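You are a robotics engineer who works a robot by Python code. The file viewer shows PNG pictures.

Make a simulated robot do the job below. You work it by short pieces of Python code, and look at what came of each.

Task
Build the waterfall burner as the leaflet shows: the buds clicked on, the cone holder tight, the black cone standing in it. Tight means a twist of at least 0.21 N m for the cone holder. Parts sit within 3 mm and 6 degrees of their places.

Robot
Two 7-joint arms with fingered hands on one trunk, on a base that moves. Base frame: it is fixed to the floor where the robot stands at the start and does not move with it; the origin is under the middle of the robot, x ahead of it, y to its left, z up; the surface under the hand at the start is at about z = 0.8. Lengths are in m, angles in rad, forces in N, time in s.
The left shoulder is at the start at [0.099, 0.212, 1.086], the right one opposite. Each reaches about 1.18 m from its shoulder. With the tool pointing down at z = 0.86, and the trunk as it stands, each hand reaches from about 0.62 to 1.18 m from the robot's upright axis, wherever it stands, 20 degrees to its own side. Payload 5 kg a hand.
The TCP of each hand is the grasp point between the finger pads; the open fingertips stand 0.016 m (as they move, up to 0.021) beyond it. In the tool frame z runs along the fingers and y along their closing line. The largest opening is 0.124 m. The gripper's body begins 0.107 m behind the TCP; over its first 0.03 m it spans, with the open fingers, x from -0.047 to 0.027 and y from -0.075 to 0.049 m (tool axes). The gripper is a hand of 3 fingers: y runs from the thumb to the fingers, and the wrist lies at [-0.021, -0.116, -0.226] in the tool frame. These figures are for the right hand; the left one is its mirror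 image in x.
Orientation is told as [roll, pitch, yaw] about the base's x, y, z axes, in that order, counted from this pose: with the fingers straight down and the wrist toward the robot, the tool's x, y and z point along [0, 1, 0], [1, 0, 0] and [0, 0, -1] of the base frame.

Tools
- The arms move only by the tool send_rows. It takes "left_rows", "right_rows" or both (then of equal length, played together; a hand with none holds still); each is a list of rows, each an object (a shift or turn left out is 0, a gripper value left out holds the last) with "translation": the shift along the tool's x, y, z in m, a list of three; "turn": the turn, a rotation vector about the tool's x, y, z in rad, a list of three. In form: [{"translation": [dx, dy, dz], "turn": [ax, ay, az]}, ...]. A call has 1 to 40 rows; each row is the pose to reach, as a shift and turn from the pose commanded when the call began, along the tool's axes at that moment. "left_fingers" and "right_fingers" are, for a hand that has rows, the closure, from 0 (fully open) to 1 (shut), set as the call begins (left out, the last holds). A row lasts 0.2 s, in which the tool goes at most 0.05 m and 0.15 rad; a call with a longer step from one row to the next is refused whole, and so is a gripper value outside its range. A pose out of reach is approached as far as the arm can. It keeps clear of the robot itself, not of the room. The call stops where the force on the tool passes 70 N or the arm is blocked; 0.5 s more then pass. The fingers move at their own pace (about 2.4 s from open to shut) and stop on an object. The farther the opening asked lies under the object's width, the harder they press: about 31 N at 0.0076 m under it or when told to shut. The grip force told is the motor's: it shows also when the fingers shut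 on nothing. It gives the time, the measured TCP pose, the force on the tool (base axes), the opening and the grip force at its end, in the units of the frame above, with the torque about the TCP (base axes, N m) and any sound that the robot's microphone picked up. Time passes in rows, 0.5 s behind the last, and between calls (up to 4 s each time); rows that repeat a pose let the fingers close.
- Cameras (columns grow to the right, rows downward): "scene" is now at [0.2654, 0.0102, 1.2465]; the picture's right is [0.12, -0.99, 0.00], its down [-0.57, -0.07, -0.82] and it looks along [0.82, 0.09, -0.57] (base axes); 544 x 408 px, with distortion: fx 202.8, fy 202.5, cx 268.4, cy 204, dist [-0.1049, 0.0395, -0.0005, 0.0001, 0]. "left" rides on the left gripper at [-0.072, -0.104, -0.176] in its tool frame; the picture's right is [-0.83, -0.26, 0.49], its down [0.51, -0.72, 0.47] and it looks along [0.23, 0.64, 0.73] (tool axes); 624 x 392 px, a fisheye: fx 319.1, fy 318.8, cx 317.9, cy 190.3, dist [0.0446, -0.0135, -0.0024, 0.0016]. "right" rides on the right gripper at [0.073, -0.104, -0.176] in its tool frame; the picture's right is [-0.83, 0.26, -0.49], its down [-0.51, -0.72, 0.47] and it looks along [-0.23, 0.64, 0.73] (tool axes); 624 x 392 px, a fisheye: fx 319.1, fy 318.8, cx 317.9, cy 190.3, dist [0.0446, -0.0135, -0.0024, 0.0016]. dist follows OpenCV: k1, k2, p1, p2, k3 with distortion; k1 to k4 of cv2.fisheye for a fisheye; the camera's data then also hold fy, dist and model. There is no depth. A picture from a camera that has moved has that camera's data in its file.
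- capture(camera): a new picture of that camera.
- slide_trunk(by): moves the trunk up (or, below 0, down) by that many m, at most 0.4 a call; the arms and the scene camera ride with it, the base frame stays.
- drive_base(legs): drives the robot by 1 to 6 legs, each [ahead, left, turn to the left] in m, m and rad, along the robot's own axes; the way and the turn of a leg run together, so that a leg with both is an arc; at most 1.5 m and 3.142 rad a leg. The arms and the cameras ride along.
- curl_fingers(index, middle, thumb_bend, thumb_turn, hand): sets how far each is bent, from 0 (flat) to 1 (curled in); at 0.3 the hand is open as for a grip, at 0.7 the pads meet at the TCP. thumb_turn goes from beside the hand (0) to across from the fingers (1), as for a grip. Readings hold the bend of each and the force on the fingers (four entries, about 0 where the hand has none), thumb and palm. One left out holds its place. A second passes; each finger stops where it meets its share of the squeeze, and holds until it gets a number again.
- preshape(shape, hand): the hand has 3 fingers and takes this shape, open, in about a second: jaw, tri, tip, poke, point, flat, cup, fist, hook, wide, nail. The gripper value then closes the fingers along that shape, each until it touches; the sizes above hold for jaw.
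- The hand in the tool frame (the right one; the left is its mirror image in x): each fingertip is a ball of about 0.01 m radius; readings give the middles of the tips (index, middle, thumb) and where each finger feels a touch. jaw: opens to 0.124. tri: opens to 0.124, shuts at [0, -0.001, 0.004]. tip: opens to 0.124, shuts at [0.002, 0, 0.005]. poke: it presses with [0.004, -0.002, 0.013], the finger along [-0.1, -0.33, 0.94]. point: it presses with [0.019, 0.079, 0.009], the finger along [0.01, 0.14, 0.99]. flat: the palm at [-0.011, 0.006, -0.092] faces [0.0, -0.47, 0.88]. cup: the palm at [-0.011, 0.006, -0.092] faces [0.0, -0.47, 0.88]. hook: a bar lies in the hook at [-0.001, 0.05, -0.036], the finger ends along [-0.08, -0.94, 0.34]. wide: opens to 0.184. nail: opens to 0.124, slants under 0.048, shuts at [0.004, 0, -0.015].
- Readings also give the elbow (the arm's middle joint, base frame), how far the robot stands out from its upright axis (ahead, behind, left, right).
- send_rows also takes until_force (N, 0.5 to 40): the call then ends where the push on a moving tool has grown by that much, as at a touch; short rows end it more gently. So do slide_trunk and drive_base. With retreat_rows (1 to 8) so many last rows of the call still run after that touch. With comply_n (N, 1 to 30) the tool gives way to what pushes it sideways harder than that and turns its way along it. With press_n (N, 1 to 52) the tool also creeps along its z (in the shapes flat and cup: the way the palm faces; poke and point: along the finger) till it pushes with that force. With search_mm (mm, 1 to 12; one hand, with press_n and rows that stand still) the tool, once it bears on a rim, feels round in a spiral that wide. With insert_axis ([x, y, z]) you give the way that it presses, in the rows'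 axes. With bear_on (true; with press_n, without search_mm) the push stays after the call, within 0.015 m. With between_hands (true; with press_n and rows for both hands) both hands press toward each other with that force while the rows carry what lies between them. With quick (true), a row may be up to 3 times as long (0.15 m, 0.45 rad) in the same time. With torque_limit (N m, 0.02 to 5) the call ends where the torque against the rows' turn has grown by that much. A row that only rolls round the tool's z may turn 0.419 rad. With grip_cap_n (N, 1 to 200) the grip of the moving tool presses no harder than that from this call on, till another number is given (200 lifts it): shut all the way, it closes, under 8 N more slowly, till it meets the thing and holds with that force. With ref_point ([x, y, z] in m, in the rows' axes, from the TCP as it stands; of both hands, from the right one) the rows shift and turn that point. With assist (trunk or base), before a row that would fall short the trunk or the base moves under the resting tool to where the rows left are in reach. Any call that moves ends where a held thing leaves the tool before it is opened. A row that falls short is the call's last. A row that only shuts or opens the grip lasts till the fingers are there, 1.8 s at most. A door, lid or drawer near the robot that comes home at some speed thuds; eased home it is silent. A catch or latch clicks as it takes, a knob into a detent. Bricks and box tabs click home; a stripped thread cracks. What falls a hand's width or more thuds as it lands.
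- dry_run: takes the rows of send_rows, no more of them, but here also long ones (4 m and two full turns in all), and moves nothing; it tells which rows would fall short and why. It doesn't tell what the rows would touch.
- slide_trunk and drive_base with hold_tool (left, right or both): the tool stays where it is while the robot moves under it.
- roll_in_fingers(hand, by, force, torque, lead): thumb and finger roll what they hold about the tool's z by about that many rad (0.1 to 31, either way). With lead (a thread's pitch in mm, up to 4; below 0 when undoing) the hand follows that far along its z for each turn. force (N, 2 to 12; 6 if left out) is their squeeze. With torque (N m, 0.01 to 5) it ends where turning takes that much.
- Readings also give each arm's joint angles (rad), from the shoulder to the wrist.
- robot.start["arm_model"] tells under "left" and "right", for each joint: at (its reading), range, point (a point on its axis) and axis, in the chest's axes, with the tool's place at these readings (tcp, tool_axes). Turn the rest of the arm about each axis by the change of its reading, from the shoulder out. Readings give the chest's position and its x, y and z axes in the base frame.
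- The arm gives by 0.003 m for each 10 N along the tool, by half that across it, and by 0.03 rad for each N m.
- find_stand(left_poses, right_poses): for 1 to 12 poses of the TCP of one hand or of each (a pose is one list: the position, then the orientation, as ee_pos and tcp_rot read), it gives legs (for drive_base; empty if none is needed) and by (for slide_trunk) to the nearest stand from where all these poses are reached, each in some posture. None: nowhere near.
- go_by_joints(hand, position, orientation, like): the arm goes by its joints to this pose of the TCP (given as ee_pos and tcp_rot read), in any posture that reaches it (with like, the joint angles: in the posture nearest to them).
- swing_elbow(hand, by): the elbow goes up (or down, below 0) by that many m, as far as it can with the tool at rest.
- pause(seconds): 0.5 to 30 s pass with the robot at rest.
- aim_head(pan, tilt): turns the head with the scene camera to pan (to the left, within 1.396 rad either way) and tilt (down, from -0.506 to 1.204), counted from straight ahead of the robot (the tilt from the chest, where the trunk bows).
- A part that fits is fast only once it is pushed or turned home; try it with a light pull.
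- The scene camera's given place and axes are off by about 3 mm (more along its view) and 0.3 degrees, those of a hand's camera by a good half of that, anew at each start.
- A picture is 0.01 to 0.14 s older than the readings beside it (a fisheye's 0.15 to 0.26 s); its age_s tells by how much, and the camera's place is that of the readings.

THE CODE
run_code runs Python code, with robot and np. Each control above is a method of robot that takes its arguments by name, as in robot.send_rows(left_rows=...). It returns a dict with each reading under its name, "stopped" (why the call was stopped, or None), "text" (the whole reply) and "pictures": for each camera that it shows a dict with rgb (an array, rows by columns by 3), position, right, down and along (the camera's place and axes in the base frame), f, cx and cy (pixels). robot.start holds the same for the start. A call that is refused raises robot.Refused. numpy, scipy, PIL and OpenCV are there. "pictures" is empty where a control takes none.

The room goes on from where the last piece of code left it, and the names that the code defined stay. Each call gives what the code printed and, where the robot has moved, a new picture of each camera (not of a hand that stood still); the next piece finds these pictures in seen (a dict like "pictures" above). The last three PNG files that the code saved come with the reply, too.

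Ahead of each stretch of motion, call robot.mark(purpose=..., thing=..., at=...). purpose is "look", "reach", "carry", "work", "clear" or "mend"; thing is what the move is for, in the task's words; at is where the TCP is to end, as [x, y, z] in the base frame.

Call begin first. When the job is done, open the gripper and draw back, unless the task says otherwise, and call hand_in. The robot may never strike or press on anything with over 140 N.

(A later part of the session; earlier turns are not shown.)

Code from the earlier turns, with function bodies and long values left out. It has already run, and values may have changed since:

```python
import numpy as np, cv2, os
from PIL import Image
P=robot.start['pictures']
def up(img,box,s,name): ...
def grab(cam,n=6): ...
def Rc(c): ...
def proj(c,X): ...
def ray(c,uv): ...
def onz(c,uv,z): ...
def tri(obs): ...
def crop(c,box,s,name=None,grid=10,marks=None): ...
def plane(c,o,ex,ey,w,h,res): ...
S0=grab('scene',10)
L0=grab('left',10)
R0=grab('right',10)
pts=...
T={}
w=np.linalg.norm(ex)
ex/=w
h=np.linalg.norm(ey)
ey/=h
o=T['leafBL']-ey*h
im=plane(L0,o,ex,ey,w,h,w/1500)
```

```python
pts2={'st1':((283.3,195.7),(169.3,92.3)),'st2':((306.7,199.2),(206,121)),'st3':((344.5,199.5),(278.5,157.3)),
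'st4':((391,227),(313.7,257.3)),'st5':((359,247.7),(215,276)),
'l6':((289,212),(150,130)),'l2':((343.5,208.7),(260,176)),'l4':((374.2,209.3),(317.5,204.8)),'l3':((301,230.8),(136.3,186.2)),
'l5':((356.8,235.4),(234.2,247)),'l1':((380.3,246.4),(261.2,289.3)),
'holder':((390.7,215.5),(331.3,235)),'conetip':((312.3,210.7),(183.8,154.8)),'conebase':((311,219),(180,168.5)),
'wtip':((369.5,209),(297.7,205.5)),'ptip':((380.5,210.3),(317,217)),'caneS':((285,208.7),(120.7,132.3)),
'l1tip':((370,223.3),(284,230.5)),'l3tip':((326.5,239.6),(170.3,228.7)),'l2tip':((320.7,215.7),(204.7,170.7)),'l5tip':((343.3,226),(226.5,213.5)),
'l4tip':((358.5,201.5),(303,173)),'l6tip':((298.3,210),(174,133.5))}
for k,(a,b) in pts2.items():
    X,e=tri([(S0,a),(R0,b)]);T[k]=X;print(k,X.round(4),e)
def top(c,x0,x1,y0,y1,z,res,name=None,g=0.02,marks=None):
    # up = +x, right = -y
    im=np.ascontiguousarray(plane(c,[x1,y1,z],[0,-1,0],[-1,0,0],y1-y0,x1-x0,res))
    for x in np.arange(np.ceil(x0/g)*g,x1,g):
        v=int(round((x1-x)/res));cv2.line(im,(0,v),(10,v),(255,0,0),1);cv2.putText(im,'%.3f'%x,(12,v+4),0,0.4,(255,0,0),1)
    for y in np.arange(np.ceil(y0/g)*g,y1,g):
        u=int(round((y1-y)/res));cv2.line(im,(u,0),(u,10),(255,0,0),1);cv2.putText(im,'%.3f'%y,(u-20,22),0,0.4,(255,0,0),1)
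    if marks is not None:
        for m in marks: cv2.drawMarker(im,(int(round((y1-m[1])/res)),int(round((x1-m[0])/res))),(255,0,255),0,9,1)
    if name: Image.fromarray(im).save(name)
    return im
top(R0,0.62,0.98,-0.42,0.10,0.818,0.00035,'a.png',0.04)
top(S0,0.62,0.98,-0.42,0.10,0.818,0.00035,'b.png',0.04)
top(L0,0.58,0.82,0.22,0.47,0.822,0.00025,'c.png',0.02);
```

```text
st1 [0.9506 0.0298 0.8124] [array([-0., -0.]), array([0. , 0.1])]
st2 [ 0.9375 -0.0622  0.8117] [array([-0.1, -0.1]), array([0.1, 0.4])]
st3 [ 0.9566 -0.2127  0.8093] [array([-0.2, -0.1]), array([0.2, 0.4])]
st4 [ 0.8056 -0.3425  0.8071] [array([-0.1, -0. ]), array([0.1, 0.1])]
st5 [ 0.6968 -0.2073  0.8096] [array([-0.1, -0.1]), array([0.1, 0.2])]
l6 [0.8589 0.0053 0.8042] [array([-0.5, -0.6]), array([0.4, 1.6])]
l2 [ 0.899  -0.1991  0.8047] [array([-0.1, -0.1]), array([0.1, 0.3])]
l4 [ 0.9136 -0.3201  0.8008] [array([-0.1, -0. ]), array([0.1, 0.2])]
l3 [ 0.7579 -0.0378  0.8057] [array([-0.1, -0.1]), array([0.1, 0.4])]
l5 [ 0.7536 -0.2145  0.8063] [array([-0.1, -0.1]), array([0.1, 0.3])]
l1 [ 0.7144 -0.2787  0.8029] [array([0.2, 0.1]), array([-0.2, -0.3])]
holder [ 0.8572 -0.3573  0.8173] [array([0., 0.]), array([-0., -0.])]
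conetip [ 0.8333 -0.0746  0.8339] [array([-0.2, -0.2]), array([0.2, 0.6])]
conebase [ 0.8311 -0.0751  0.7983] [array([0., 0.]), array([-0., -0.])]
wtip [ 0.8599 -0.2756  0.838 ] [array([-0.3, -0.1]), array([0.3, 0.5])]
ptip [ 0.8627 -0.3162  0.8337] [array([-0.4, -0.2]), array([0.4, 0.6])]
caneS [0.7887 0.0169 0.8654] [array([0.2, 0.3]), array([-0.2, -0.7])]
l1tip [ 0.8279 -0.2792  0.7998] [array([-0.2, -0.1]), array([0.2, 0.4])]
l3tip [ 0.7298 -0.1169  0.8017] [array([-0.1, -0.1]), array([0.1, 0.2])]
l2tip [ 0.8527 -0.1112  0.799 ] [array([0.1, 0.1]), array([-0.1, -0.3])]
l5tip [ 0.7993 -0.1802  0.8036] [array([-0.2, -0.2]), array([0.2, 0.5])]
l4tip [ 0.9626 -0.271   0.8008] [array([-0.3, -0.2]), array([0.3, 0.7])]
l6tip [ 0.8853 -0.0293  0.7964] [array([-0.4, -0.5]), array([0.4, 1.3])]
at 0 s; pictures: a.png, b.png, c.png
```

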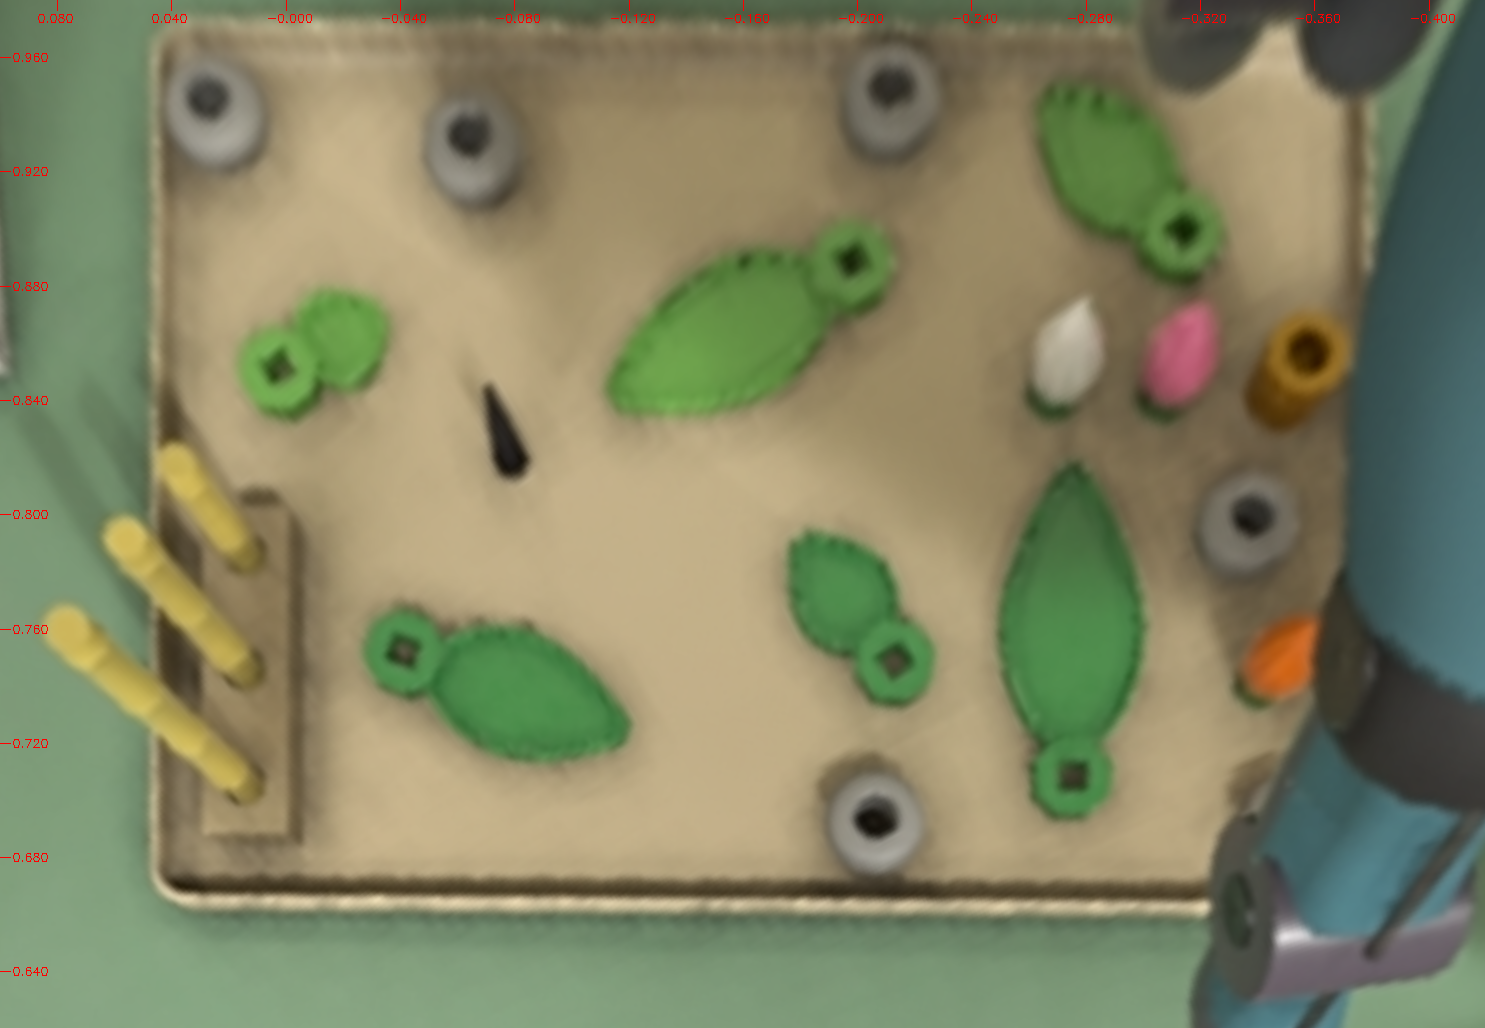

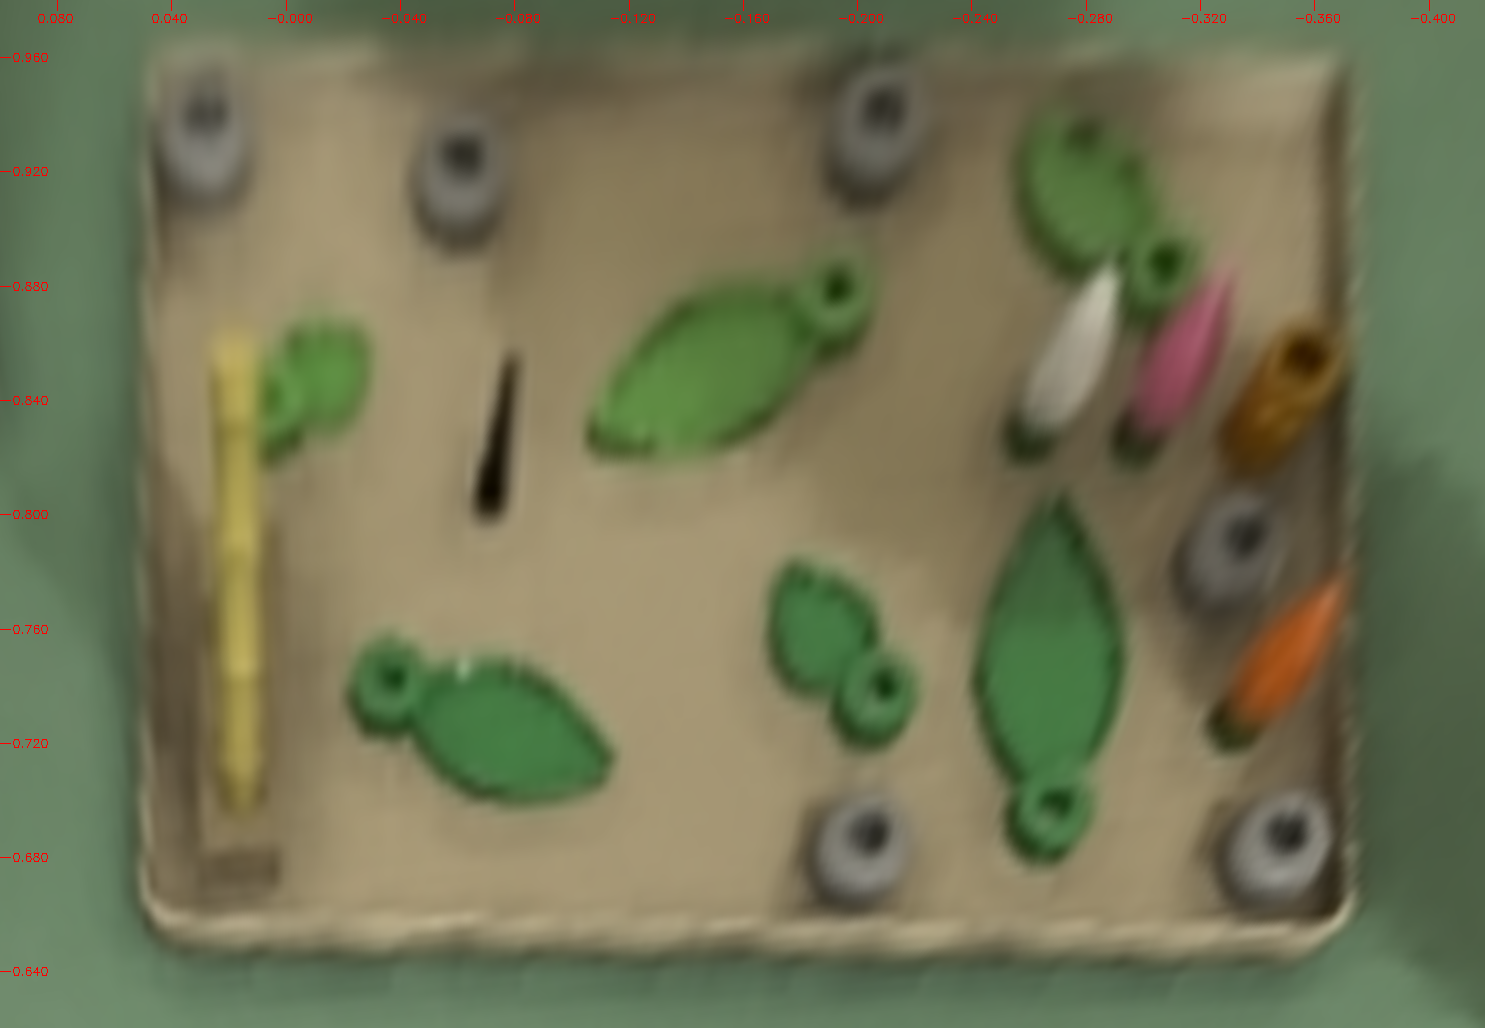

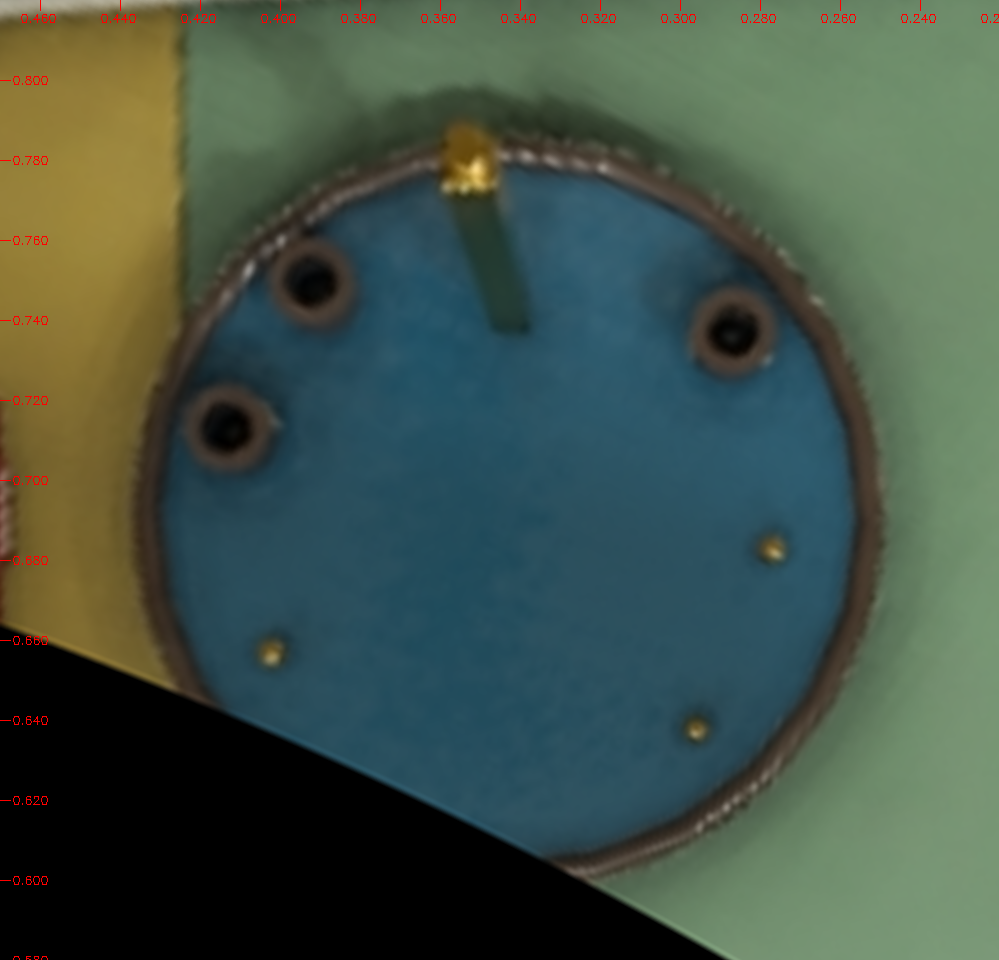

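```python
from scipy.spatial.transform import Rotation as Rot, Slerp
from scipy.optimize import least_squares
D=np.pi/180
RB=np.array([[0,1,0],[1,0,0],[0,0,-1.]]).T
def rpy2R(r): return Rot.from_euler('xyz',r).as_matrix()@RB
def R2rpy(R): return Rot.from_matrix(R@RB.T).as_euler('xyz')
def ori(yaw,pitch=0,roll=0): return rpy2R([roll*D,pitch*D,yaw*D])
ST=dict(robot.start)
def upd(r):
    for k,v in r.items():
        if k not in('pictures',): ST[k]=v
    return r
def pose(h): return np.array(ST[h+'_ee_pos'],float),rpy2R(ST[h+'_tcp_rot'])
def rel(p0,R0,p,R): return {'translation':[float(x) for x in R0.T@(np.asarray(p)-p0)],'turn':[float(x) for x in Rot.from_matrix(R0.T@R).as_rotvec()]}
def dense(wps,blend=0.04):
    P=[];Q=[]
    for (a,Ra),(b,Rb) in zip(wps[:-1],wps[1:]):
        a=np.asarray(a,float);b=np.asarray(b,float);rv=Rot.from_matrix(Ra.T@Rb).as_rotvec()
        n=max(2,int(max(np.linalg.norm(b-a),np.linalg.norm(rv)/3)/0.001))
        t=np.arange(n)/n
        P.append(a+t[:,None]*(b-a));Q.append((Rot.from_matrix(Ra)*Rot.from_rotvec(t[:,None]*rv)).as_quat())
    P=np.vstack(P+[np.asarray(wps[-1][0],float)[None]]);Q=np.vstack(Q+[Rot.from_matrix(wps[-1][1]).as_quat()[None]])
    for i in range(1,len(Q)):
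        if Q[i]@Q[i-1]<0:Q[i]*=-1
    k=int(blend/0.001);N=len(P);P2=P.copy();Q2=Q.copy()
    for i in range(N):
        w=min(k,i,N-1-i)
        if w>0: P2[i]=P[i-w:i+w+1].mean(0);Q2[i]=Q[i-w:i+w+1].mean(0)
    return P2,Rot.from_quat(Q2)
def timed(wps,v=0.04,w=0.13,blend=0.03,n=None,ramp=2.5):
    P,Q=dense(wps,blend)
    ds=np.maximum(np.linalg.norm(np.diff(P,axis=0),axis=1)/v,(Q[:-1].inv()*Q[1:]).magnitude()/w)+1e-9
    s=np.r_[0,np.cumsum(ds)];L=s[-1]
    N=n or max(1,int(np.ceil(L+min(ramp,L))))
    r=min(ramp,N/2); tt=np.linspace(0,N,N*20+1); vel=np.minimum(1,np.minimum(tt,N-tt)/r); c=np.cumsum(vel);c=c/c[-1]*L
    sk=np.clip(c[20::20],0,L);sk[-1]=L
    return [(np.array([np.interp(x,s,P[:,j]) for j in range(3)]),Slerp(s,Q)([x]).as_matrix()[0]) for x in sk]
def mkrows(h,wps,**kw):
    p0,R0=pose(h); return [rel(p0,R0,p,R) for p,R in timed([(p0,R0)]+list(wps),**kw)]
def show(r,hs):
    for h in hs:
        print(h,'pos',r[h+'_ee_pos'],'rpy',np.round(np.array(r[h+'_tcp_rot'])/D,1),'F',r[h+'_force'],'T',r[h+'_torque'],'w',r[h+'_grip_width'],'gf',r[h+'_grasp_force'])
        print('  tips',r[h+'_fingertips'],'ff',r[h+'_finger forces'],'q',r[h+'_joint angles'],'el',r[h+'_elbow'])
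    extra=[l for l in r['text'].split('\n') if not l.startswith(tuple(a+'_'+b for a in('left','right') for b in('ee_pos','tcp_rot','force:','torque:','grip_width','grasp_force','shape','bend','finger forces','fingertips','joint','elbow'))+('trunk travel','robot x','stands out','chest ','head pan'))]
    print('  ',' | '.join(extra),'| stopped:',r['stopped'])
def dry(h,wps):
    p0,R0=pose(h)
    rows=[rel(p0,R0,p,R) for p,R in wps]
    return robot.dry_run(**{h+'_rows':rows})['text']
rod=np.array([0.7405,0.341,0.962])
print('R l1',dry('right',[((0.70,-0.26,0.95),ori(-45)),((0.712,-0.277,0.82),ori(-90)),((0.712,-0.277,1.0),ori(-90)),((0.72,0.0,1.02),ori(0)),((0.74,0.341,1.0),ori(90)),((0.74,0.341,0.85),ori(90))]))
print('R l4',dry('right',[((0.905,-0.317,0.82),ori(-48)),((0.905,-0.317,1.0),ori(-48)),((0.74,0.341,1.0),ori(90))]))
print('R pink',dry('right',[((0.855,-0.313,0.83),ori(0)),((0.8,-0.3,1.0),ori(0)),((0.657,0.40,1.0),ori(20)),((0.657,0.40,0.84),ori(20))]))
print('R st1',dry('right',[((0.95,0.03,0.82),ori(30))]))
print('L l3',dry('left',[((0.755,-0.04,1.0),ori(-19)),((0.755,-0.04,0.82),ori(-19)),((0.755,-0.04,1.0),ori(-19)),((0.74,0.341,1.0),ori(-90)),((0.74,0.341,0.87),ori(-90))]))
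print('L l6',dry('left',[((0.855,0.0,1.0),ori(33)),((0.855,0.0,0.82),ori(33)),((0.855,0.0,1.0),ori(33)),((0.74,0.341,1.0),ori(-90))]))
print('L l1',dry('left',[((0.712,-0.277,1.0),ori(60)),((0.712,-0.277,0.82),ori(90))]))
```

```text
R l1 right hand would fall short: row 5, 6 (row 5: joint 7 at its end (1 is at the shoulder); short by 0.081 m and 0.367 rad; another posture of the arm reaches the last pose; with assist the robot looks for a place from which the rows are in reach)
right fingertips at the last pose, as now bent (base frame): [[0.731, 0.414, 0.847], [0.756, 0.415, 0.846], [0.74, 0.271, 0.849]]
R l4 right hand would fall short: row 3 (row 3: joint 7 at its end (1 is at the shoulder); short by 0.117 m and 0.436 rad; another posture of the arm reaches the last pose; with assist the robot looks for a place from which the rows are in reach)
right fingertips at the last pose, as now bent (base frame): [[0.731, 0.413, 0.997], [0.756, 0.414, 0.996], [0.74, 0.27, 0.999]]
R pink right hand would fall short: row 3, 4 (row 3: the arm would meet the other arm; short by 0.048 m and 0.017 rad; another posture of the arm reaches the last pose; with assist the robot looks for a place from which the rows are in reach)
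right fingertips at the last pose, as now bent (base frame): [[0.721, 0.434, 0.837], [0.73, 0.411, 0.836], [0.59, 0.377, 0.839]]
R st1 every row is in reach
right fingertips at the last pose, as now bent (base frame): [[1.007, 0.075, 0.816], [1.021, 0.054, 0.815], [0.888, -0.004, 0.818]]
L l3 every row is in reach
left fingertips at the last pose, as now bent (base frame): [[0.732, 0.27, 0.866], [0.757, 0.27, 0.865], [0.741, 0.413, 0.868]]
L l6 every row is in reach
left fingertips at the last pose, as now bent (base frame): [[0.732, 0.27, 0.996], [0.757, 0.27, 0.995], [0.741, 0.413, 0.998]]
L l1 left hand would fall short: row 1, 2 (row 1: the arm would meet the other arm; short by 0.155 m and 0.244 rad; the last pose is in reach with the trunk moved by 0.05 m; with assist the robot looks for a place from which the rows are in reach)
left fingertips at the last pose, as now bent (base frame): [[0.722, -0.206, 0.817], [0.697, -0.206, 0.816], [0.713, -0.349, 0.819]]
at 0 s; pictures: scene
```

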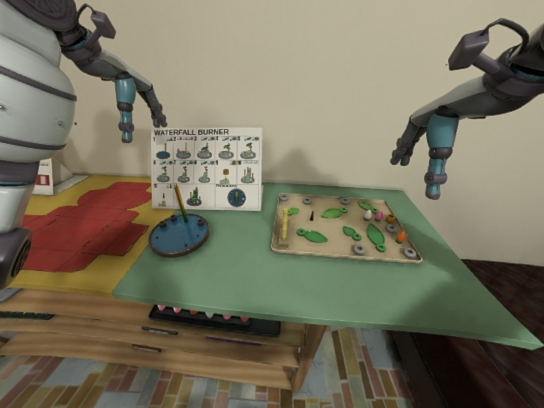

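```python
AM=robot.start['arm_model']
def chest(): return np.array(ST['chest position']),np.array(ST['chest axes']).T
def fk(h,q,full=False):
    m=AM[h];Rr=np.eye(3);t=np.zeros(3);J=[]
    for i in range(7):
        a=np.array(m['axis'][i]);a=a/np.linalg.norm(a);p=np.array(m['point'][i])
        J.append(Rr@p+t)
        th=q[i]-m['at'][i];K=np.array([[0,-a[2],a[1]],[a[2],0,-a[0]],[-a[1],a[0],0]])
        Ri=np.eye(3)+np.sin(th)*K+(1-np.cos(th))*K@K
        t=t+Rr@(p-Ri@p);Rr=Rr@Ri
    cp,cR=chest()
    p=cp+cR@(Rr@np.array(m['tcp'])+t);R=cR@Rr@np.array(m['tool_axes']).T
    return (p,R,[cp+cR@j for j in J]) if full else (p,R)
def ik(h,p,R,q0,wq=0.002):
    rg=np.array(AM[h]['range']);q0=np.clip(q0,rg[:,0]+1e-3,rg[:,1]-1e-3)
    def f(q):
        a,B=fk(h,q);return np.r_[a-p,0.3*Rot.from_matrix(B@R.T).as_rotvec(),wq*(q-q0)]
    s=least_squares(f,q0,bounds=(rg[:,0],rg[:,1]),max_nfev=40)
    return s.x,np.linalg.norm(s.fun[:6])
for h in('left','right'):
    p,R,J=fk(h,ST[h+'_joint angles'],True);print(h,p.round(4),R2rpy(R).round(3),J[3].round(3),J[5].round(3))
qr=np.array(ST['right_joint angles']);ql=np.array(ST['left_joint angles'])
qr2=qr.copy();qr2[4]+=np.pi;qr2[5]*=-1;qr2[6]+=np.pi
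for nm,h,q0 in(('R now','right',qr),('R flip','right',qr2),('L','left',ql)):
    for pn,p in(('rod',np.array([.74,.341,.9])),('l1',np.array([.712,-.277,.82])),('l4',np.array([.905,-.317,.82]))):
        qq,e=ik(h,p,ori(0),q0);out={0:(qq,e)}
        for sg in(1,-1):
            q=qq
            for y in range(15,166,15):
                q,e=ik(h,p,ori(sg*y),q);out[sg*y]=(q,e)
                if e>0.003:break
        ok=[y for y in sorted(out) if out[y][1]<0.003]
        print(nm,pn,ok[:1],ok[-1:])
        for y in ok[::3]: print('    ',y,out[y][0].round(2),fk(h,out[y][0],True)[2][3].round(2))
```

```text
left [0.7483 0.3873 1.1219] [0.001 0.    0.001] [0.423 0.55  0.983] [0.633 0.408 1.347]
right [ 0.6502 -0.2387  1.0795] [ 0.  0. -0.] [ 0.401 -0.579  1.027] [ 0.534 -0.26   1.305]
R now rod [-60] [60]
     -60 [ 2.3  -0.4  -1.61  0.93 -1.93  2.01 -0.87] [0.52 0.01 1.13]
     -15 [ 1.98 -0.23 -1.23  1.33 -2.57  1.92 -1.64] [ 0.55 -0.07  1.  ]
     30 [ 1.97 -0.06 -1.21  1.47 -2.36  1.49 -2.29] [ 0.56 -0.15  0.99]
R now l1 [-165] [30]
     -165 [ 2.32  0.72 -1.84  1.5  -1.15  1.96  0.53] [ 0.48 -0.5   1.12]
     -120 [ 2.35  0.72 -1.86  1.72 -1.54  2.01 -0.09] [ 0.48 -0.5   1.13]
     -75 [ 2.14  0.86 -1.58  1.98 -2.08  2.01 -0.81] [ 0.44 -0.55  1.06]
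     -30 [ 1.52  0.93 -0.84  2.14 -2.5   1.82 -1.79] [ 0.35 -0.58  0.91]
     15 [ 1.48  1.1  -0.8   2.1  -2.14  1.27 -2.55] [ 0.29 -0.63  0.95]
R now l4 [-165] [15]
     -165 [ 2.3   0.19 -2.4   0.41 -0.89  2.01 -0.19] [ 0.57 -0.28  1.11]
     -120 [ 2.23  0.45 -1.74  0.97 -1.81  2.01 -0.6 ] [ 0.54 -0.39  1.09]
     -75 [ 1.82  0.58 -1.01  1.37 -2.62  2.01 -1.41] [ 0.49 -0.45  0.95]
     -30 [ 1.69  0.73 -0.88  1.58 -2.55  1.6  -2.07] [ 0.44 -0.51  0.92]
     15 [ 1.69  0.83 -0.87  1.51 -2.09  1.22 -2.89] [ 0.41 -0.55  0.94]
R flip rod [-60] [150]
     -60 [ 2.3  -0.4  -1.61  0.93  1.21 -2.01  2.27] [0.52 0.01 1.13]
     -15 [ 1.98 -0.23 -1.23  1.33  0.57 -1.92  1.51] [ 0.55 -0.07  1.  ]
     30 [ 1.97 -0.06 -1.21  1.47  0.78 -1.49  0.85] [ 0.56 -0.15  0.99]
     75 [ 1.93 -0.04 -1.1   1.33  1.22 -1.3  -0.07] [ 0.56 -0.16  0.98]
     120 [ 1.98 -0.21 -1.01  0.93  1.58 -1.58 -1.02] [ 0.55 -0.08  1.  ]
R flip l1 [-120] [165]
     -120 [ 2.68  0.56 -2.36  1.72  1.85 -1.68  3.  ] [ 0.48 -0.45  1.26]
     -75 [ 2.14  0.86 -1.58  1.98  1.06 -2.01  2.33] [ 0.44 -0.55  1.06]
     -30 [ 1.52  0.93 -0.84  2.14  0.65 -1.82  1.35] [ 0.35 -0.58  0.91]
     15 [ 1.48  1.1  -0.8   2.1   1.   -1.27  0.6 ] [ 0.29 -0.63  0.95]
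     60 [ 1.49  1.06 -0.75  1.88  1.56 -1.24 -0.42] [ 0.31 -0.62  0.94]
     105 [ 1.6   0.89 -0.78  1.62  1.83 -1.66 -1.18] [ 0.38 -0.57  0.93]
     150 [ 1.82  0.78 -1.06  1.46  1.91 -2.01 -1.83] [ 0.44 -0.53  0.97]
R flip l4 [-165] [135]
     -165 [ 2.3   0.19 -2.4   0.41  2.25 -2.01  2.95] [ 0.57 -0.28  1.11]
     -120 [ 2.23  0.45 -1.74  0.97  1.33 -2.01  2.55] [ 0.54 -0.39  1.09]
     -75 [ 1.82  0.58 -1.02  1.37  0.52 -2.01  1.73] [ 0.49 -0.45  0.95]
     -30 [ 1.69  0.73 -0.88  1.58  0.59 -1.6   1.07] [ 0.44 -0.51  0.92]
     15 [ 1.67  0.82 -0.83  1.51  1.03 -1.23  0.24] [ 0.41 -0.54  0.93]
     60 [ 1.73  0.72 -0.76  1.21  1.5  -1.39 -0.76] [ 0.44 -0.51  0.94]
     105 [ 1.91  0.52 -0.84  0.74  1.62 -1.83 -1.62] [ 0.52 -0.42  0.99]
L rod [-165] [135]
     -165 [ 2.33  0.8  -1.7   1.31  2.15 -2.01 -2.27] [0.45 0.53 1.13]
     -120 [ 1.74  0.81 -0.71  1.4   1.85 -2.01 -1.43] [0.42 0.54 0.96]
     -75 [ 1.45  0.77 -0.27  1.64  1.52 -1.8  -0.76] [0.38 0.54 0.87]
     -30 [ 1.31  0.85 -0.22  1.91  1.14 -1.61  0.  ] [0.33 0.57 0.86]
     15 [ 1.35  0.79 -0.32  2.05  0.66 -1.85  0.75] [0.35 0.55 0.85]
     60 [ 1.99  0.97 -1.21  1.97  0.89 -2.01  1.81] [0.39 0.59 1.03]
     105 [ 2.51  0.81 -1.91  1.73  1.48 -2.01  2.66] [0.44 0.54 1.18]
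L l1 [-165] [105]
     -165 [ 1.93 -0.25 -1.08  0.8   1.63 -1.95 -1.77] [0.54 0.06 0.98]
     -120 [ 1.8  -0.05 -1.01  1.21  1.51 -1.56 -0.97] [0.54 0.16 0.92]
     -75 [ 1.74  0.08 -1.06  1.54  1.1  -1.33 -0.07] [0.54 0.22 0.89]
     -30 [ 1.73  0.04 -1.13  1.68  0.6  -1.56  0.8 ] [0.53 0.2  0.88]
     15 [ 1.71 -0.13 -1.14  1.56  0.31 -2.    1.42] [0.52 0.12 0.88]
     60 [ 2.19 -0.23 -1.66  1.24  1.19 -2.01  2.44] [0.56 0.07 1.08]
     105 [ 2.32 -0.4  -1.91  0.83  1.82 -2.01  3.  ] [ 0.52 -0.01  1.12]
L l4 [-90] [30]
     -90 [ 2.09 -0.4  -0.83  0.18  1.35 -1.27 -1.12] [0.53 0.   1.06]
     -45 [ 1.85 -0.19 -0.94  0.91  0.79 -1.2   0.1 ] [0.54 0.1  0.95]
     0 [ 1.87 -0.27 -1.02  0.91  0.37 -1.46  0.96] [0.53 0.05 0.96]
at 0 s; pictures: none, as the robot has not moved
```

```python
ph=np.array([0.746,-0.346,0.92]);Rh=ori(15)
qg,e=ik('right',ph,Rh,np.array([1.6,1.0,-0.8,2.0,1.0,-1.4,0.5]));print(qg.round(2),e)
for s in np.linspace(0,1,11):
    p,R,J=fk('right',qr+(qg-qr)*s,True);print(round(s,1),p.round(3),R[:,2].round(2),J[3].round(2),J[5].round(2))
CAMT={'right':(np.array([0.073,-0.104,-0.176]),None),'left':(np.array([-0.072,-0.104,-0.176]),None)}
for h,c in(('right',R0),('left',L0)):
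    p,R=pose(h);CAMT[h]=(R.T@(c['position']-p),Rc(c)@R);print(CAMT[h])
def vcam(h,p,R):
    c=dict(R0 if h=='right' else L0);c['position']=np.asarray(p)+R@CAMT[h][0];M=CAMT[h][1]@R.T
    c['right'],c['down'],c['along']=M;return c
K=np.array([T['rodtop'],T['rodtop']+[0,0,.06],T['rodbase'],T['pinO'],T['pinW'],T['pinP'],T['sockL1']])
for p,o in(((0.68,0.60,0.93),(-30,-25)),((0.66,0.58,0.92),(-25,-30)),((0.68,0.58,0.92),(-20,-35)),((0.70,0.58,0.95),(-25,-25))):
    R=ori(*o);c=vcam('left',p,R);q,e=ik('left',np.array(p),R,ql)
    print(p,o,c['position'].round(3),proj(c,K).round(0).tolist(),q.round(2),round(e,4),fk('left',q,True)[2][3].round(2))
```

```text
[ 1.61  1.12 -0.7   1.95  1.19 -1.37  0.41] 5.739819303140484e-06
0.0 [ 0.65  -0.239  1.079] [-0.  0. -1.] [ 0.4  -0.58  1.03] [ 0.53 -0.26  1.3 ]
0.1 [ 0.627 -0.141  1.088] [-0.16  0.45 -0.88] [ 0.39 -0.58  1.02] [ 0.55 -0.27  1.29]
0.2 [ 0.594 -0.069  1.145] [-0.35  0.8  -0.49] [ 0.38 -0.59  1.01] [ 0.56 -0.28  1.28]
0.3 [ 0.584 -0.044  1.235] [-0.4   0.91  0.08] [ 0.37 -0.6   1.01] [ 0.58 -0.3   1.26]
0.4 [ 0.618 -0.069  1.324] [-0.19  0.77  0.61] [ 0.36 -0.6   1.  ] [ 0.59 -0.31  1.25]
0.5 [ 0.694 -0.133  1.371] [0.23 0.43 0.87] [ 0.35 -0.61  1.  ] [ 0.6  -0.32  1.23]
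0.6 [ 0.785 -0.212  1.35 ] [0.68 0.06 0.73] [ 0.34 -0.61  0.99] [ 0.61 -0.34  1.22]
0.7 [ 0.855 -0.282  1.263] [ 0.95 -0.2   0.24] [ 0.33 -0.62  0.99] [ 0.62 -0.35  1.2 ]
0.8 [ 0.875 -0.328  1.137] [ 0.89 -0.28 -0.37] [ 0.32 -0.62  0.99] [ 0.63 -0.37  1.18]
0.9 [ 0.834 -0.346  1.011] [ 0.52 -0.18 -0.83] [ 0.31 -0.63  0.98] [ 0.63 -0.38  1.16]
1.0 [ 0.746 -0.346  0.92 ] [ 0. -0. -1.] [ 0.3  -0.63  0.98] [ 0.64 -0.4   1.15]
(array([ 0.07314925, -0.10392475, -0.17545066]), array([[-0.83128242,  0.26169217, -0.49037697],
       [-0.50615443, -0.72097264,  0.47329252],
       [-0.22953685,  0.64166898,  0.73180257]]))
(array([-0.07210426, -0.10422795, -0.1761    ]), array([[-0.83116018, -0.25976897,  0.4917    ],
       [ 0.50497735, -0.72290534,  0.4716    ],
       [ 0.23304028,  0.64016728,  0.732     ]]))
(0.68, 0.6, 0.93) (-30, -25) [0.498 0.622 1.046] [[443.0, 46.0], [417.0, -1.0], [486.0, 143.0], [571.0, 123.0], [544.0, 115.0], [524.0, 182.0], [460.0, 162.0]] [ 1.1   0.63  0.67  1.71  1.22 -1.76 -0.65] 0.0 [0.29 0.51 0.77]
(0.66, 0.58, 0.92) (-25, -30) [0.468 0.59  1.02 ] [[438.0, 56.0], [411.0, 8.0], [486.0, 156.0], [574.0, 136.0], [548.0, 127.0], [515.0, 196.0], [457.0, 173.0]] [ 1.03  0.52  0.77  1.86  1.19 -1.71 -0.61] 0.0 [0.28 0.47 0.73]
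(0.68, 0.58, 0.92) (-20, -35) [0.48  0.576 1.004] [[471.0, 56.0], [441.0, 5.0], [521.0, 166.0], [616.0, 147.0], [588.0, 137.0], [551.0, 211.0], [489.0, 184.0]] [ 1.01  0.48  0.77  1.88  1.15 -1.58 -0.6 ] 0.0 [0.27 0.46 0.71]
(0.7, 0.58, 0.95) (-25, -25) [0.516 0.586 1.066] [[472.0, 63.0], [446.0, 10.0], [512.0, 167.0], [604.0, 154.0], [575.0, 140.0], [549.0, 219.0], [483.0, 187.0]] [ 1.11  0.64  0.61  1.77  1.16 -1.68 -0.53] 0.0 [0.29 0.51 0.77]
at 0 s; pictures: none, as the robot has not moved
```

```python
robot.mark(purpose='reach',thing='orange bud',at=ph.tolist())
try:
    r=upd(robot.go_by_joints(hand='right',position=ph.tolist(),orientation=R2rpy(Rh).tolist(),like=qg.tolist()));show(r,['right'])
except robot.Refused as e: print('refused',e)
```

```text
right pos [0.7458, -0.3466, 0.9196] rpy [ 0.1 -0.2 15. ] F [-0.2, -0.6, 0.0] T [-0.05, 0.02, -0.02] w 0.1238 gf 0.0
  tips [[0.0094, 0.0711, 0.0044], [-0.0161, 0.0712, 0.0056], [-0.0001, -0.0721, 0.0021]] ff [0.1, 0.0, 0.1, 0.0, 0.0, 0.0] q [1.6, 1.121, -0.682, 1.957, 1.19, -1.375, 0.41] el [0.3044, -0.6337, 0.9777]
   t: 6.2 | stopped: None
at 6 s; pictures: scene, right
```

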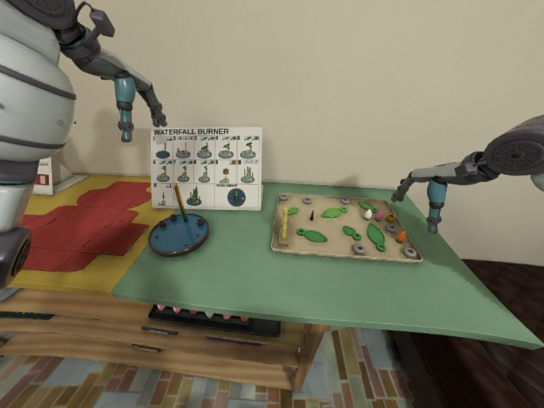

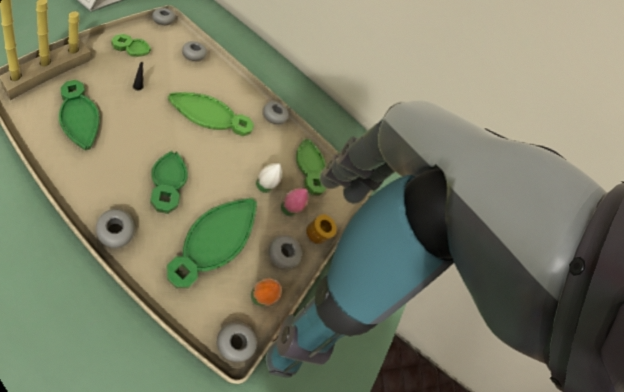

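```python
VIEWS={}
def look(cam,name,n=6):
    c=grab(cam,n);c['cam']=cam
    if cam!='scene': c['tcp']=pose(cam)
    VIEWS[name]=c;return c
R1=look('right','R1',8)
crop(R1,(190,130,350,310),7,'a.png')
crop(R1,(80,140,270,380),5,'b.png')
crop(R1,(0,0,300,160),5,'c.png');
```

```text
at 6 s; pictures: a.png, b.png, c.png
```

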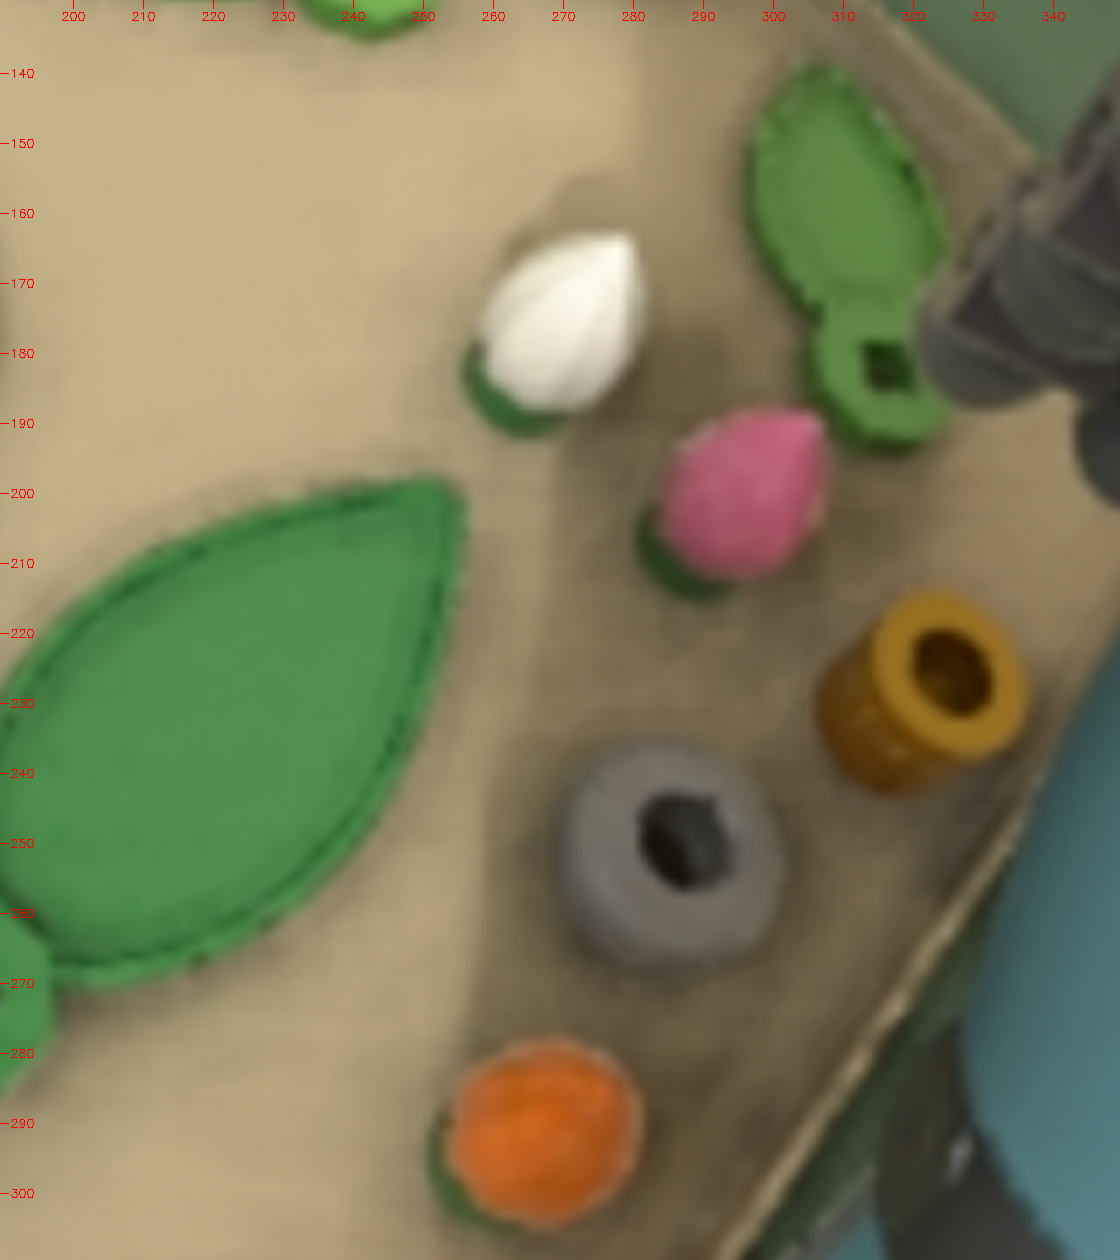

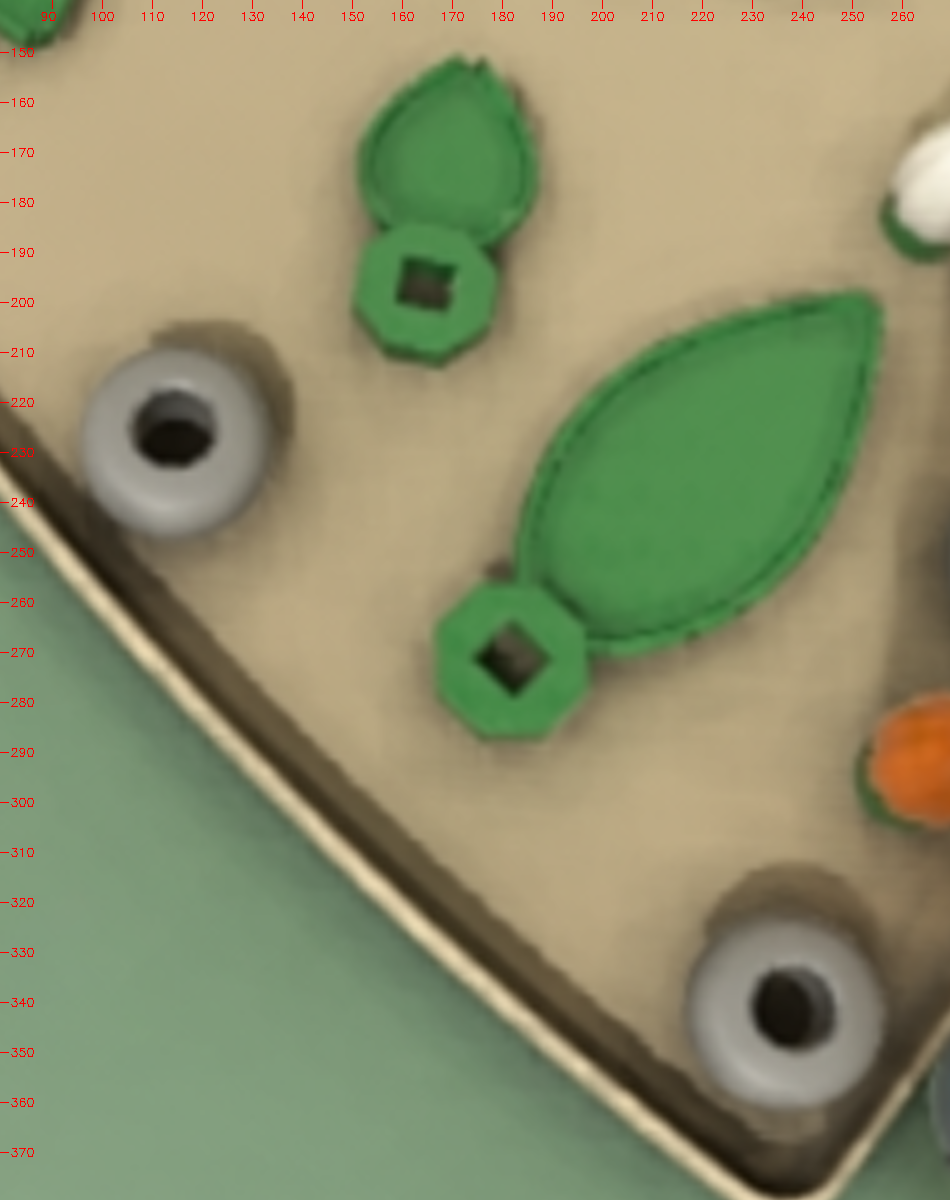

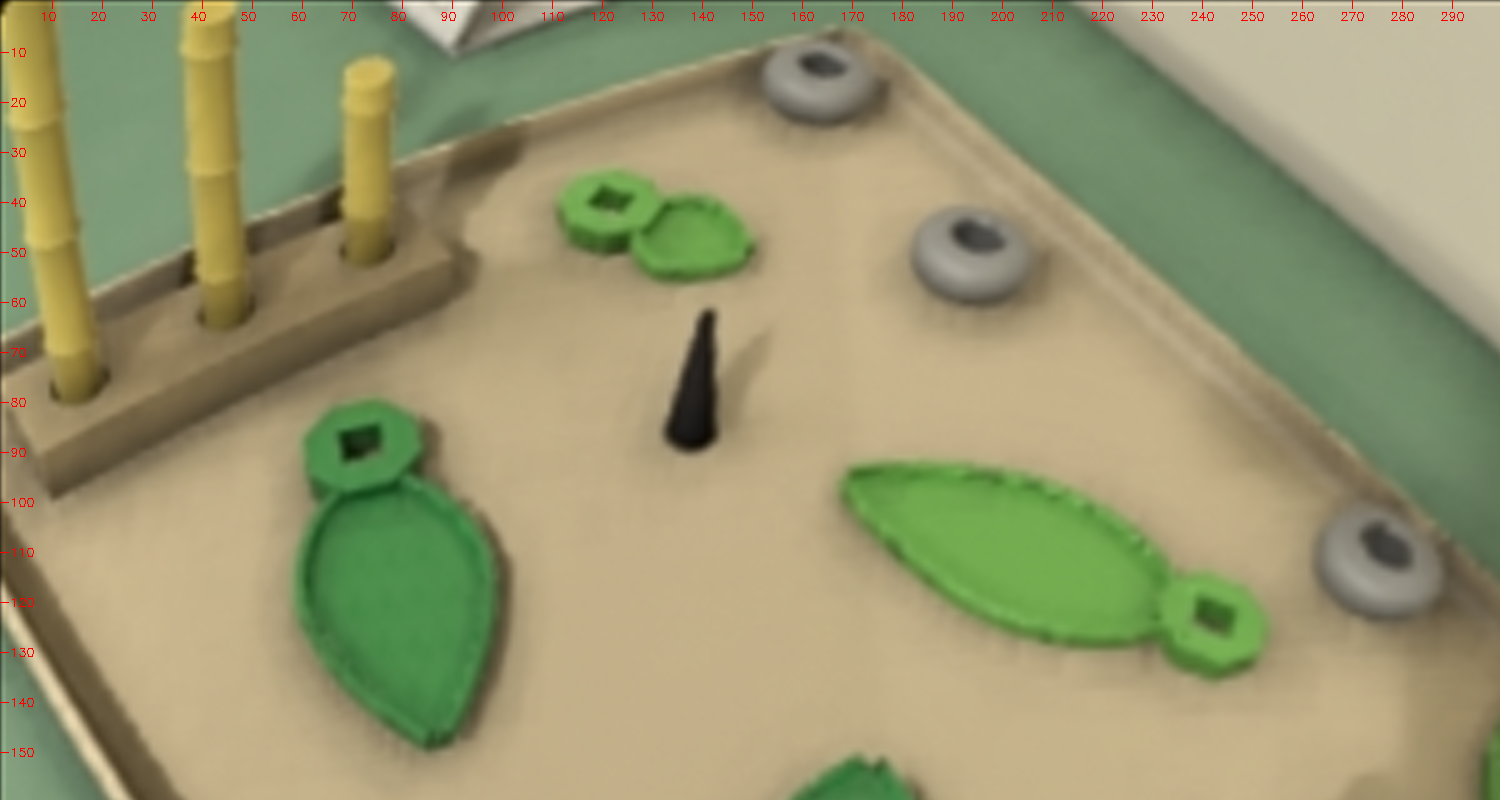

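```python
pts3={'st1':((169.3,92.3),(163.8,12.3)),'st2':((206,121),(194.8,46.7)),'st3':((278.5,157.3),(276.5,108.8)),
'st4':((313.7,257.3),(287.5,249.6)),'st5':((215,276),(114.2,225.2)),
'l6':((150,130),(121.6,39.5)),'l2':((260,176),(242.2,122.5)),'l4':((317.5,204.8),(316.3,181.8)),'l3':((136.3,186.2),(71.6,87.7)),
'l5':((234.2,247),(164.6,196.4)),'l1':((261.2,289.3),(182.1,271.4)),
'holder':((331.3,235),(325.5,225.6)),'conetip':((183.8,154.8),(141.4,61.8)),'conebase':((180,168.3),(137.7,86)),
'wtip':((297.5,205.7),(279,163.5)),'ptip':((317,217),(306,188.7)),'caneS':((120.7,132.3),(73.6,14.3)),
'hS':((120.5,152.3),(73.2,49.6)),'hM':((104.3,170.3),(44.7,61.6)),'hL':((88.2,190.5),(15.4,76.6)),'rackc':((90,208.5),(10.5,99)),'rackct':((89.3,204),(9,91.5)),
'l1tip':((284,230.5),(254,199)),'l3tip':((170.3,228.7),(86.5,149)),'l2tip':((204.7,170.7),(168,95.5)),'l5tip':((226.5,213.5),(174,151.5)),
'l4tip':((303,173),(306,138.5)),'l6tip':((174,133.5),(150,50)),'leafBR':((106.5,103.3),(90.3,10.7))}
for k,(a,b) in pts3.items():
    X,e=tri([(R0,a),(R1,b)]);print(k,X.round(4),e,'prev',T.get(k,np.zeros(3)).round(3));T[k]=X
```

```text
st1 [0.9528 0.0322 0.8073] [array([-0.8,  0.8]), array([ 1.1, -0.7])] prev [0.951 0.03  0.812]
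st2 [ 0.94   -0.0604  0.807 ] [array([-0.7,  0.7]), array([ 1. , -0.6])] prev [ 0.937 -0.062  0.812]
st3 [ 0.9592 -0.2118  0.8047] [array([-0.8,  0.6]), array([ 1.2, -0.6])] prev [ 0.957 -0.213  0.809]
st4 [ 0.8065 -0.3438  0.8023] [array([-0.6,  0.9]), array([ 1.2, -1.1])] prev [ 0.806 -0.343  0.807]
st5 [ 0.6943 -0.2072  0.8119] [array([-0.3,  1.3]), array([ 1.1, -1.8])] prev [ 0.697 -0.207  0.81 ]
l6 [0.8595 0.008  0.8033] [array([-0.7,  0.9]), array([ 1.1, -0.9])] prev [0.859 0.005 0.804]
l2 [ 0.9012 -0.1984  0.7995] [array([-0.8,  0.8]), array([ 1.3, -0.8])] prev [ 0.899 -0.199  0.805]
l4 [ 0.9161 -0.3206  0.7955] [array([-0.7,  0.5]), array([ 1.2, -0.6])] prev [ 0.914 -0.32   0.801]
l3 [ 0.7565 -0.0375  0.8055] [array([-0.6,  1. ]), array([ 1.1, -1.1])] prev [ 0.758 -0.038  0.806]
l5 [ 0.7535 -0.2145  0.8033] [array([-0.4,  1. ]), array([ 1.1, -1.3])] prev [ 0.754 -0.215  0.806]
l1 [ 0.7115 -0.2792  0.8042] [array([-0.3,  1.4]), array([ 1.1, -2. ])] prev [ 0.714 -0.279  0.803]
holder [ 0.8649 -0.3624  0.8039] [array([-0.6,  0.5]), array([ 1.1, -0.6])] prev [ 0.857 -0.357  0.817]
conetip [ 0.8312 -0.0741  0.835 ] [array([-0.7,  0.9]), array([ 1.2, -0.9])] prev [ 0.833 -0.075  0.834]
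conebase [ 0.8306 -0.0744  0.7959] [array([-0.7,  1. ]), array([ 1.2, -1. ])] prev [ 0.831 -0.075  0.798]
wtip [ 0.8595 -0.2744  0.836 ] [array([-0.7,  0.7]), array([ 1.3, -0.8])] prev [ 0.86  -0.276  0.838]
ptip [ 0.863  -0.315   0.8315] [array([-0.8,  0.7]), array([ 1.4, -0.8])] prev [ 0.863 -0.316  0.834]
caneS [0.7872 0.0162 0.8642] [array([-0.5,  0.7]), array([ 0.8, -0.6])] prev [0.789 0.017 0.865]
hS [0.7879 0.0167 0.8114] [array([-0.7,  1. ]), array([ 1.1, -1. ])] prev [0. 0. 0.]
hM [0.7465 0.0168 0.8126] [array([-0.5,  1. ]), array([ 1., -1.])] prev [0. 0. 0.]
hL [0.7053 0.0156 0.8133] [array([-0.4,  1. ]), array([ 0.9, -1. ])] prev [0. 0. 0.]
rackc [0.6895 0.0018 0.798 ] [array([-0.3,  0.8]), array([ 0.7, -0.8])] prev [0. 0. 0.]
rackct [0.6906 0.0026 0.8092] [array([-0.4,  1. ]), array([ 0.9, -1.1])] prev [0. 0. 0.]
l1tip [ 0.8297 -0.2794  0.7955] [array([-0.4,  0.5]), array([ 0.8, -0.6])] prev [ 0.828 -0.279  0.8  ]
l3tip [ 0.7283 -0.1168  0.7984] [array([-0.7,  1.8]), array([ 1.7, -2.1])] prev [ 0.73  -0.117  0.802]
l2tip [ 0.8499 -0.1116  0.7996] [array([-0.6,  0.8]), array([ 1.1, -0.9])] prev [ 0.853 -0.111  0.799]
l5tip [ 0.8004 -0.1795  0.7994] [array([-0.5,  0.9]), array([ 1.1, -1. ])] prev [ 0.799 -0.18   0.804]
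l4tip [ 0.9658 -0.2699  0.7954] [array([-1. ,  0.7]), array([ 1.5, -0.7])] prev [ 0.963 -0.271  0.801]
l6tip [ 0.884  -0.0278  0.7987] [array([-0.5,  0.6]), array([ 0.8, -0.6])] prev [ 0.885 -0.029  0.796]
leafBR [0.8667 0.1138 0.7904] [array([-0.7,  0.9]), array([ 1.1, -0.9])] prev [0.847 0.106 0.81 ]
at 6 s; pictures: none, as the robot has not moved
```

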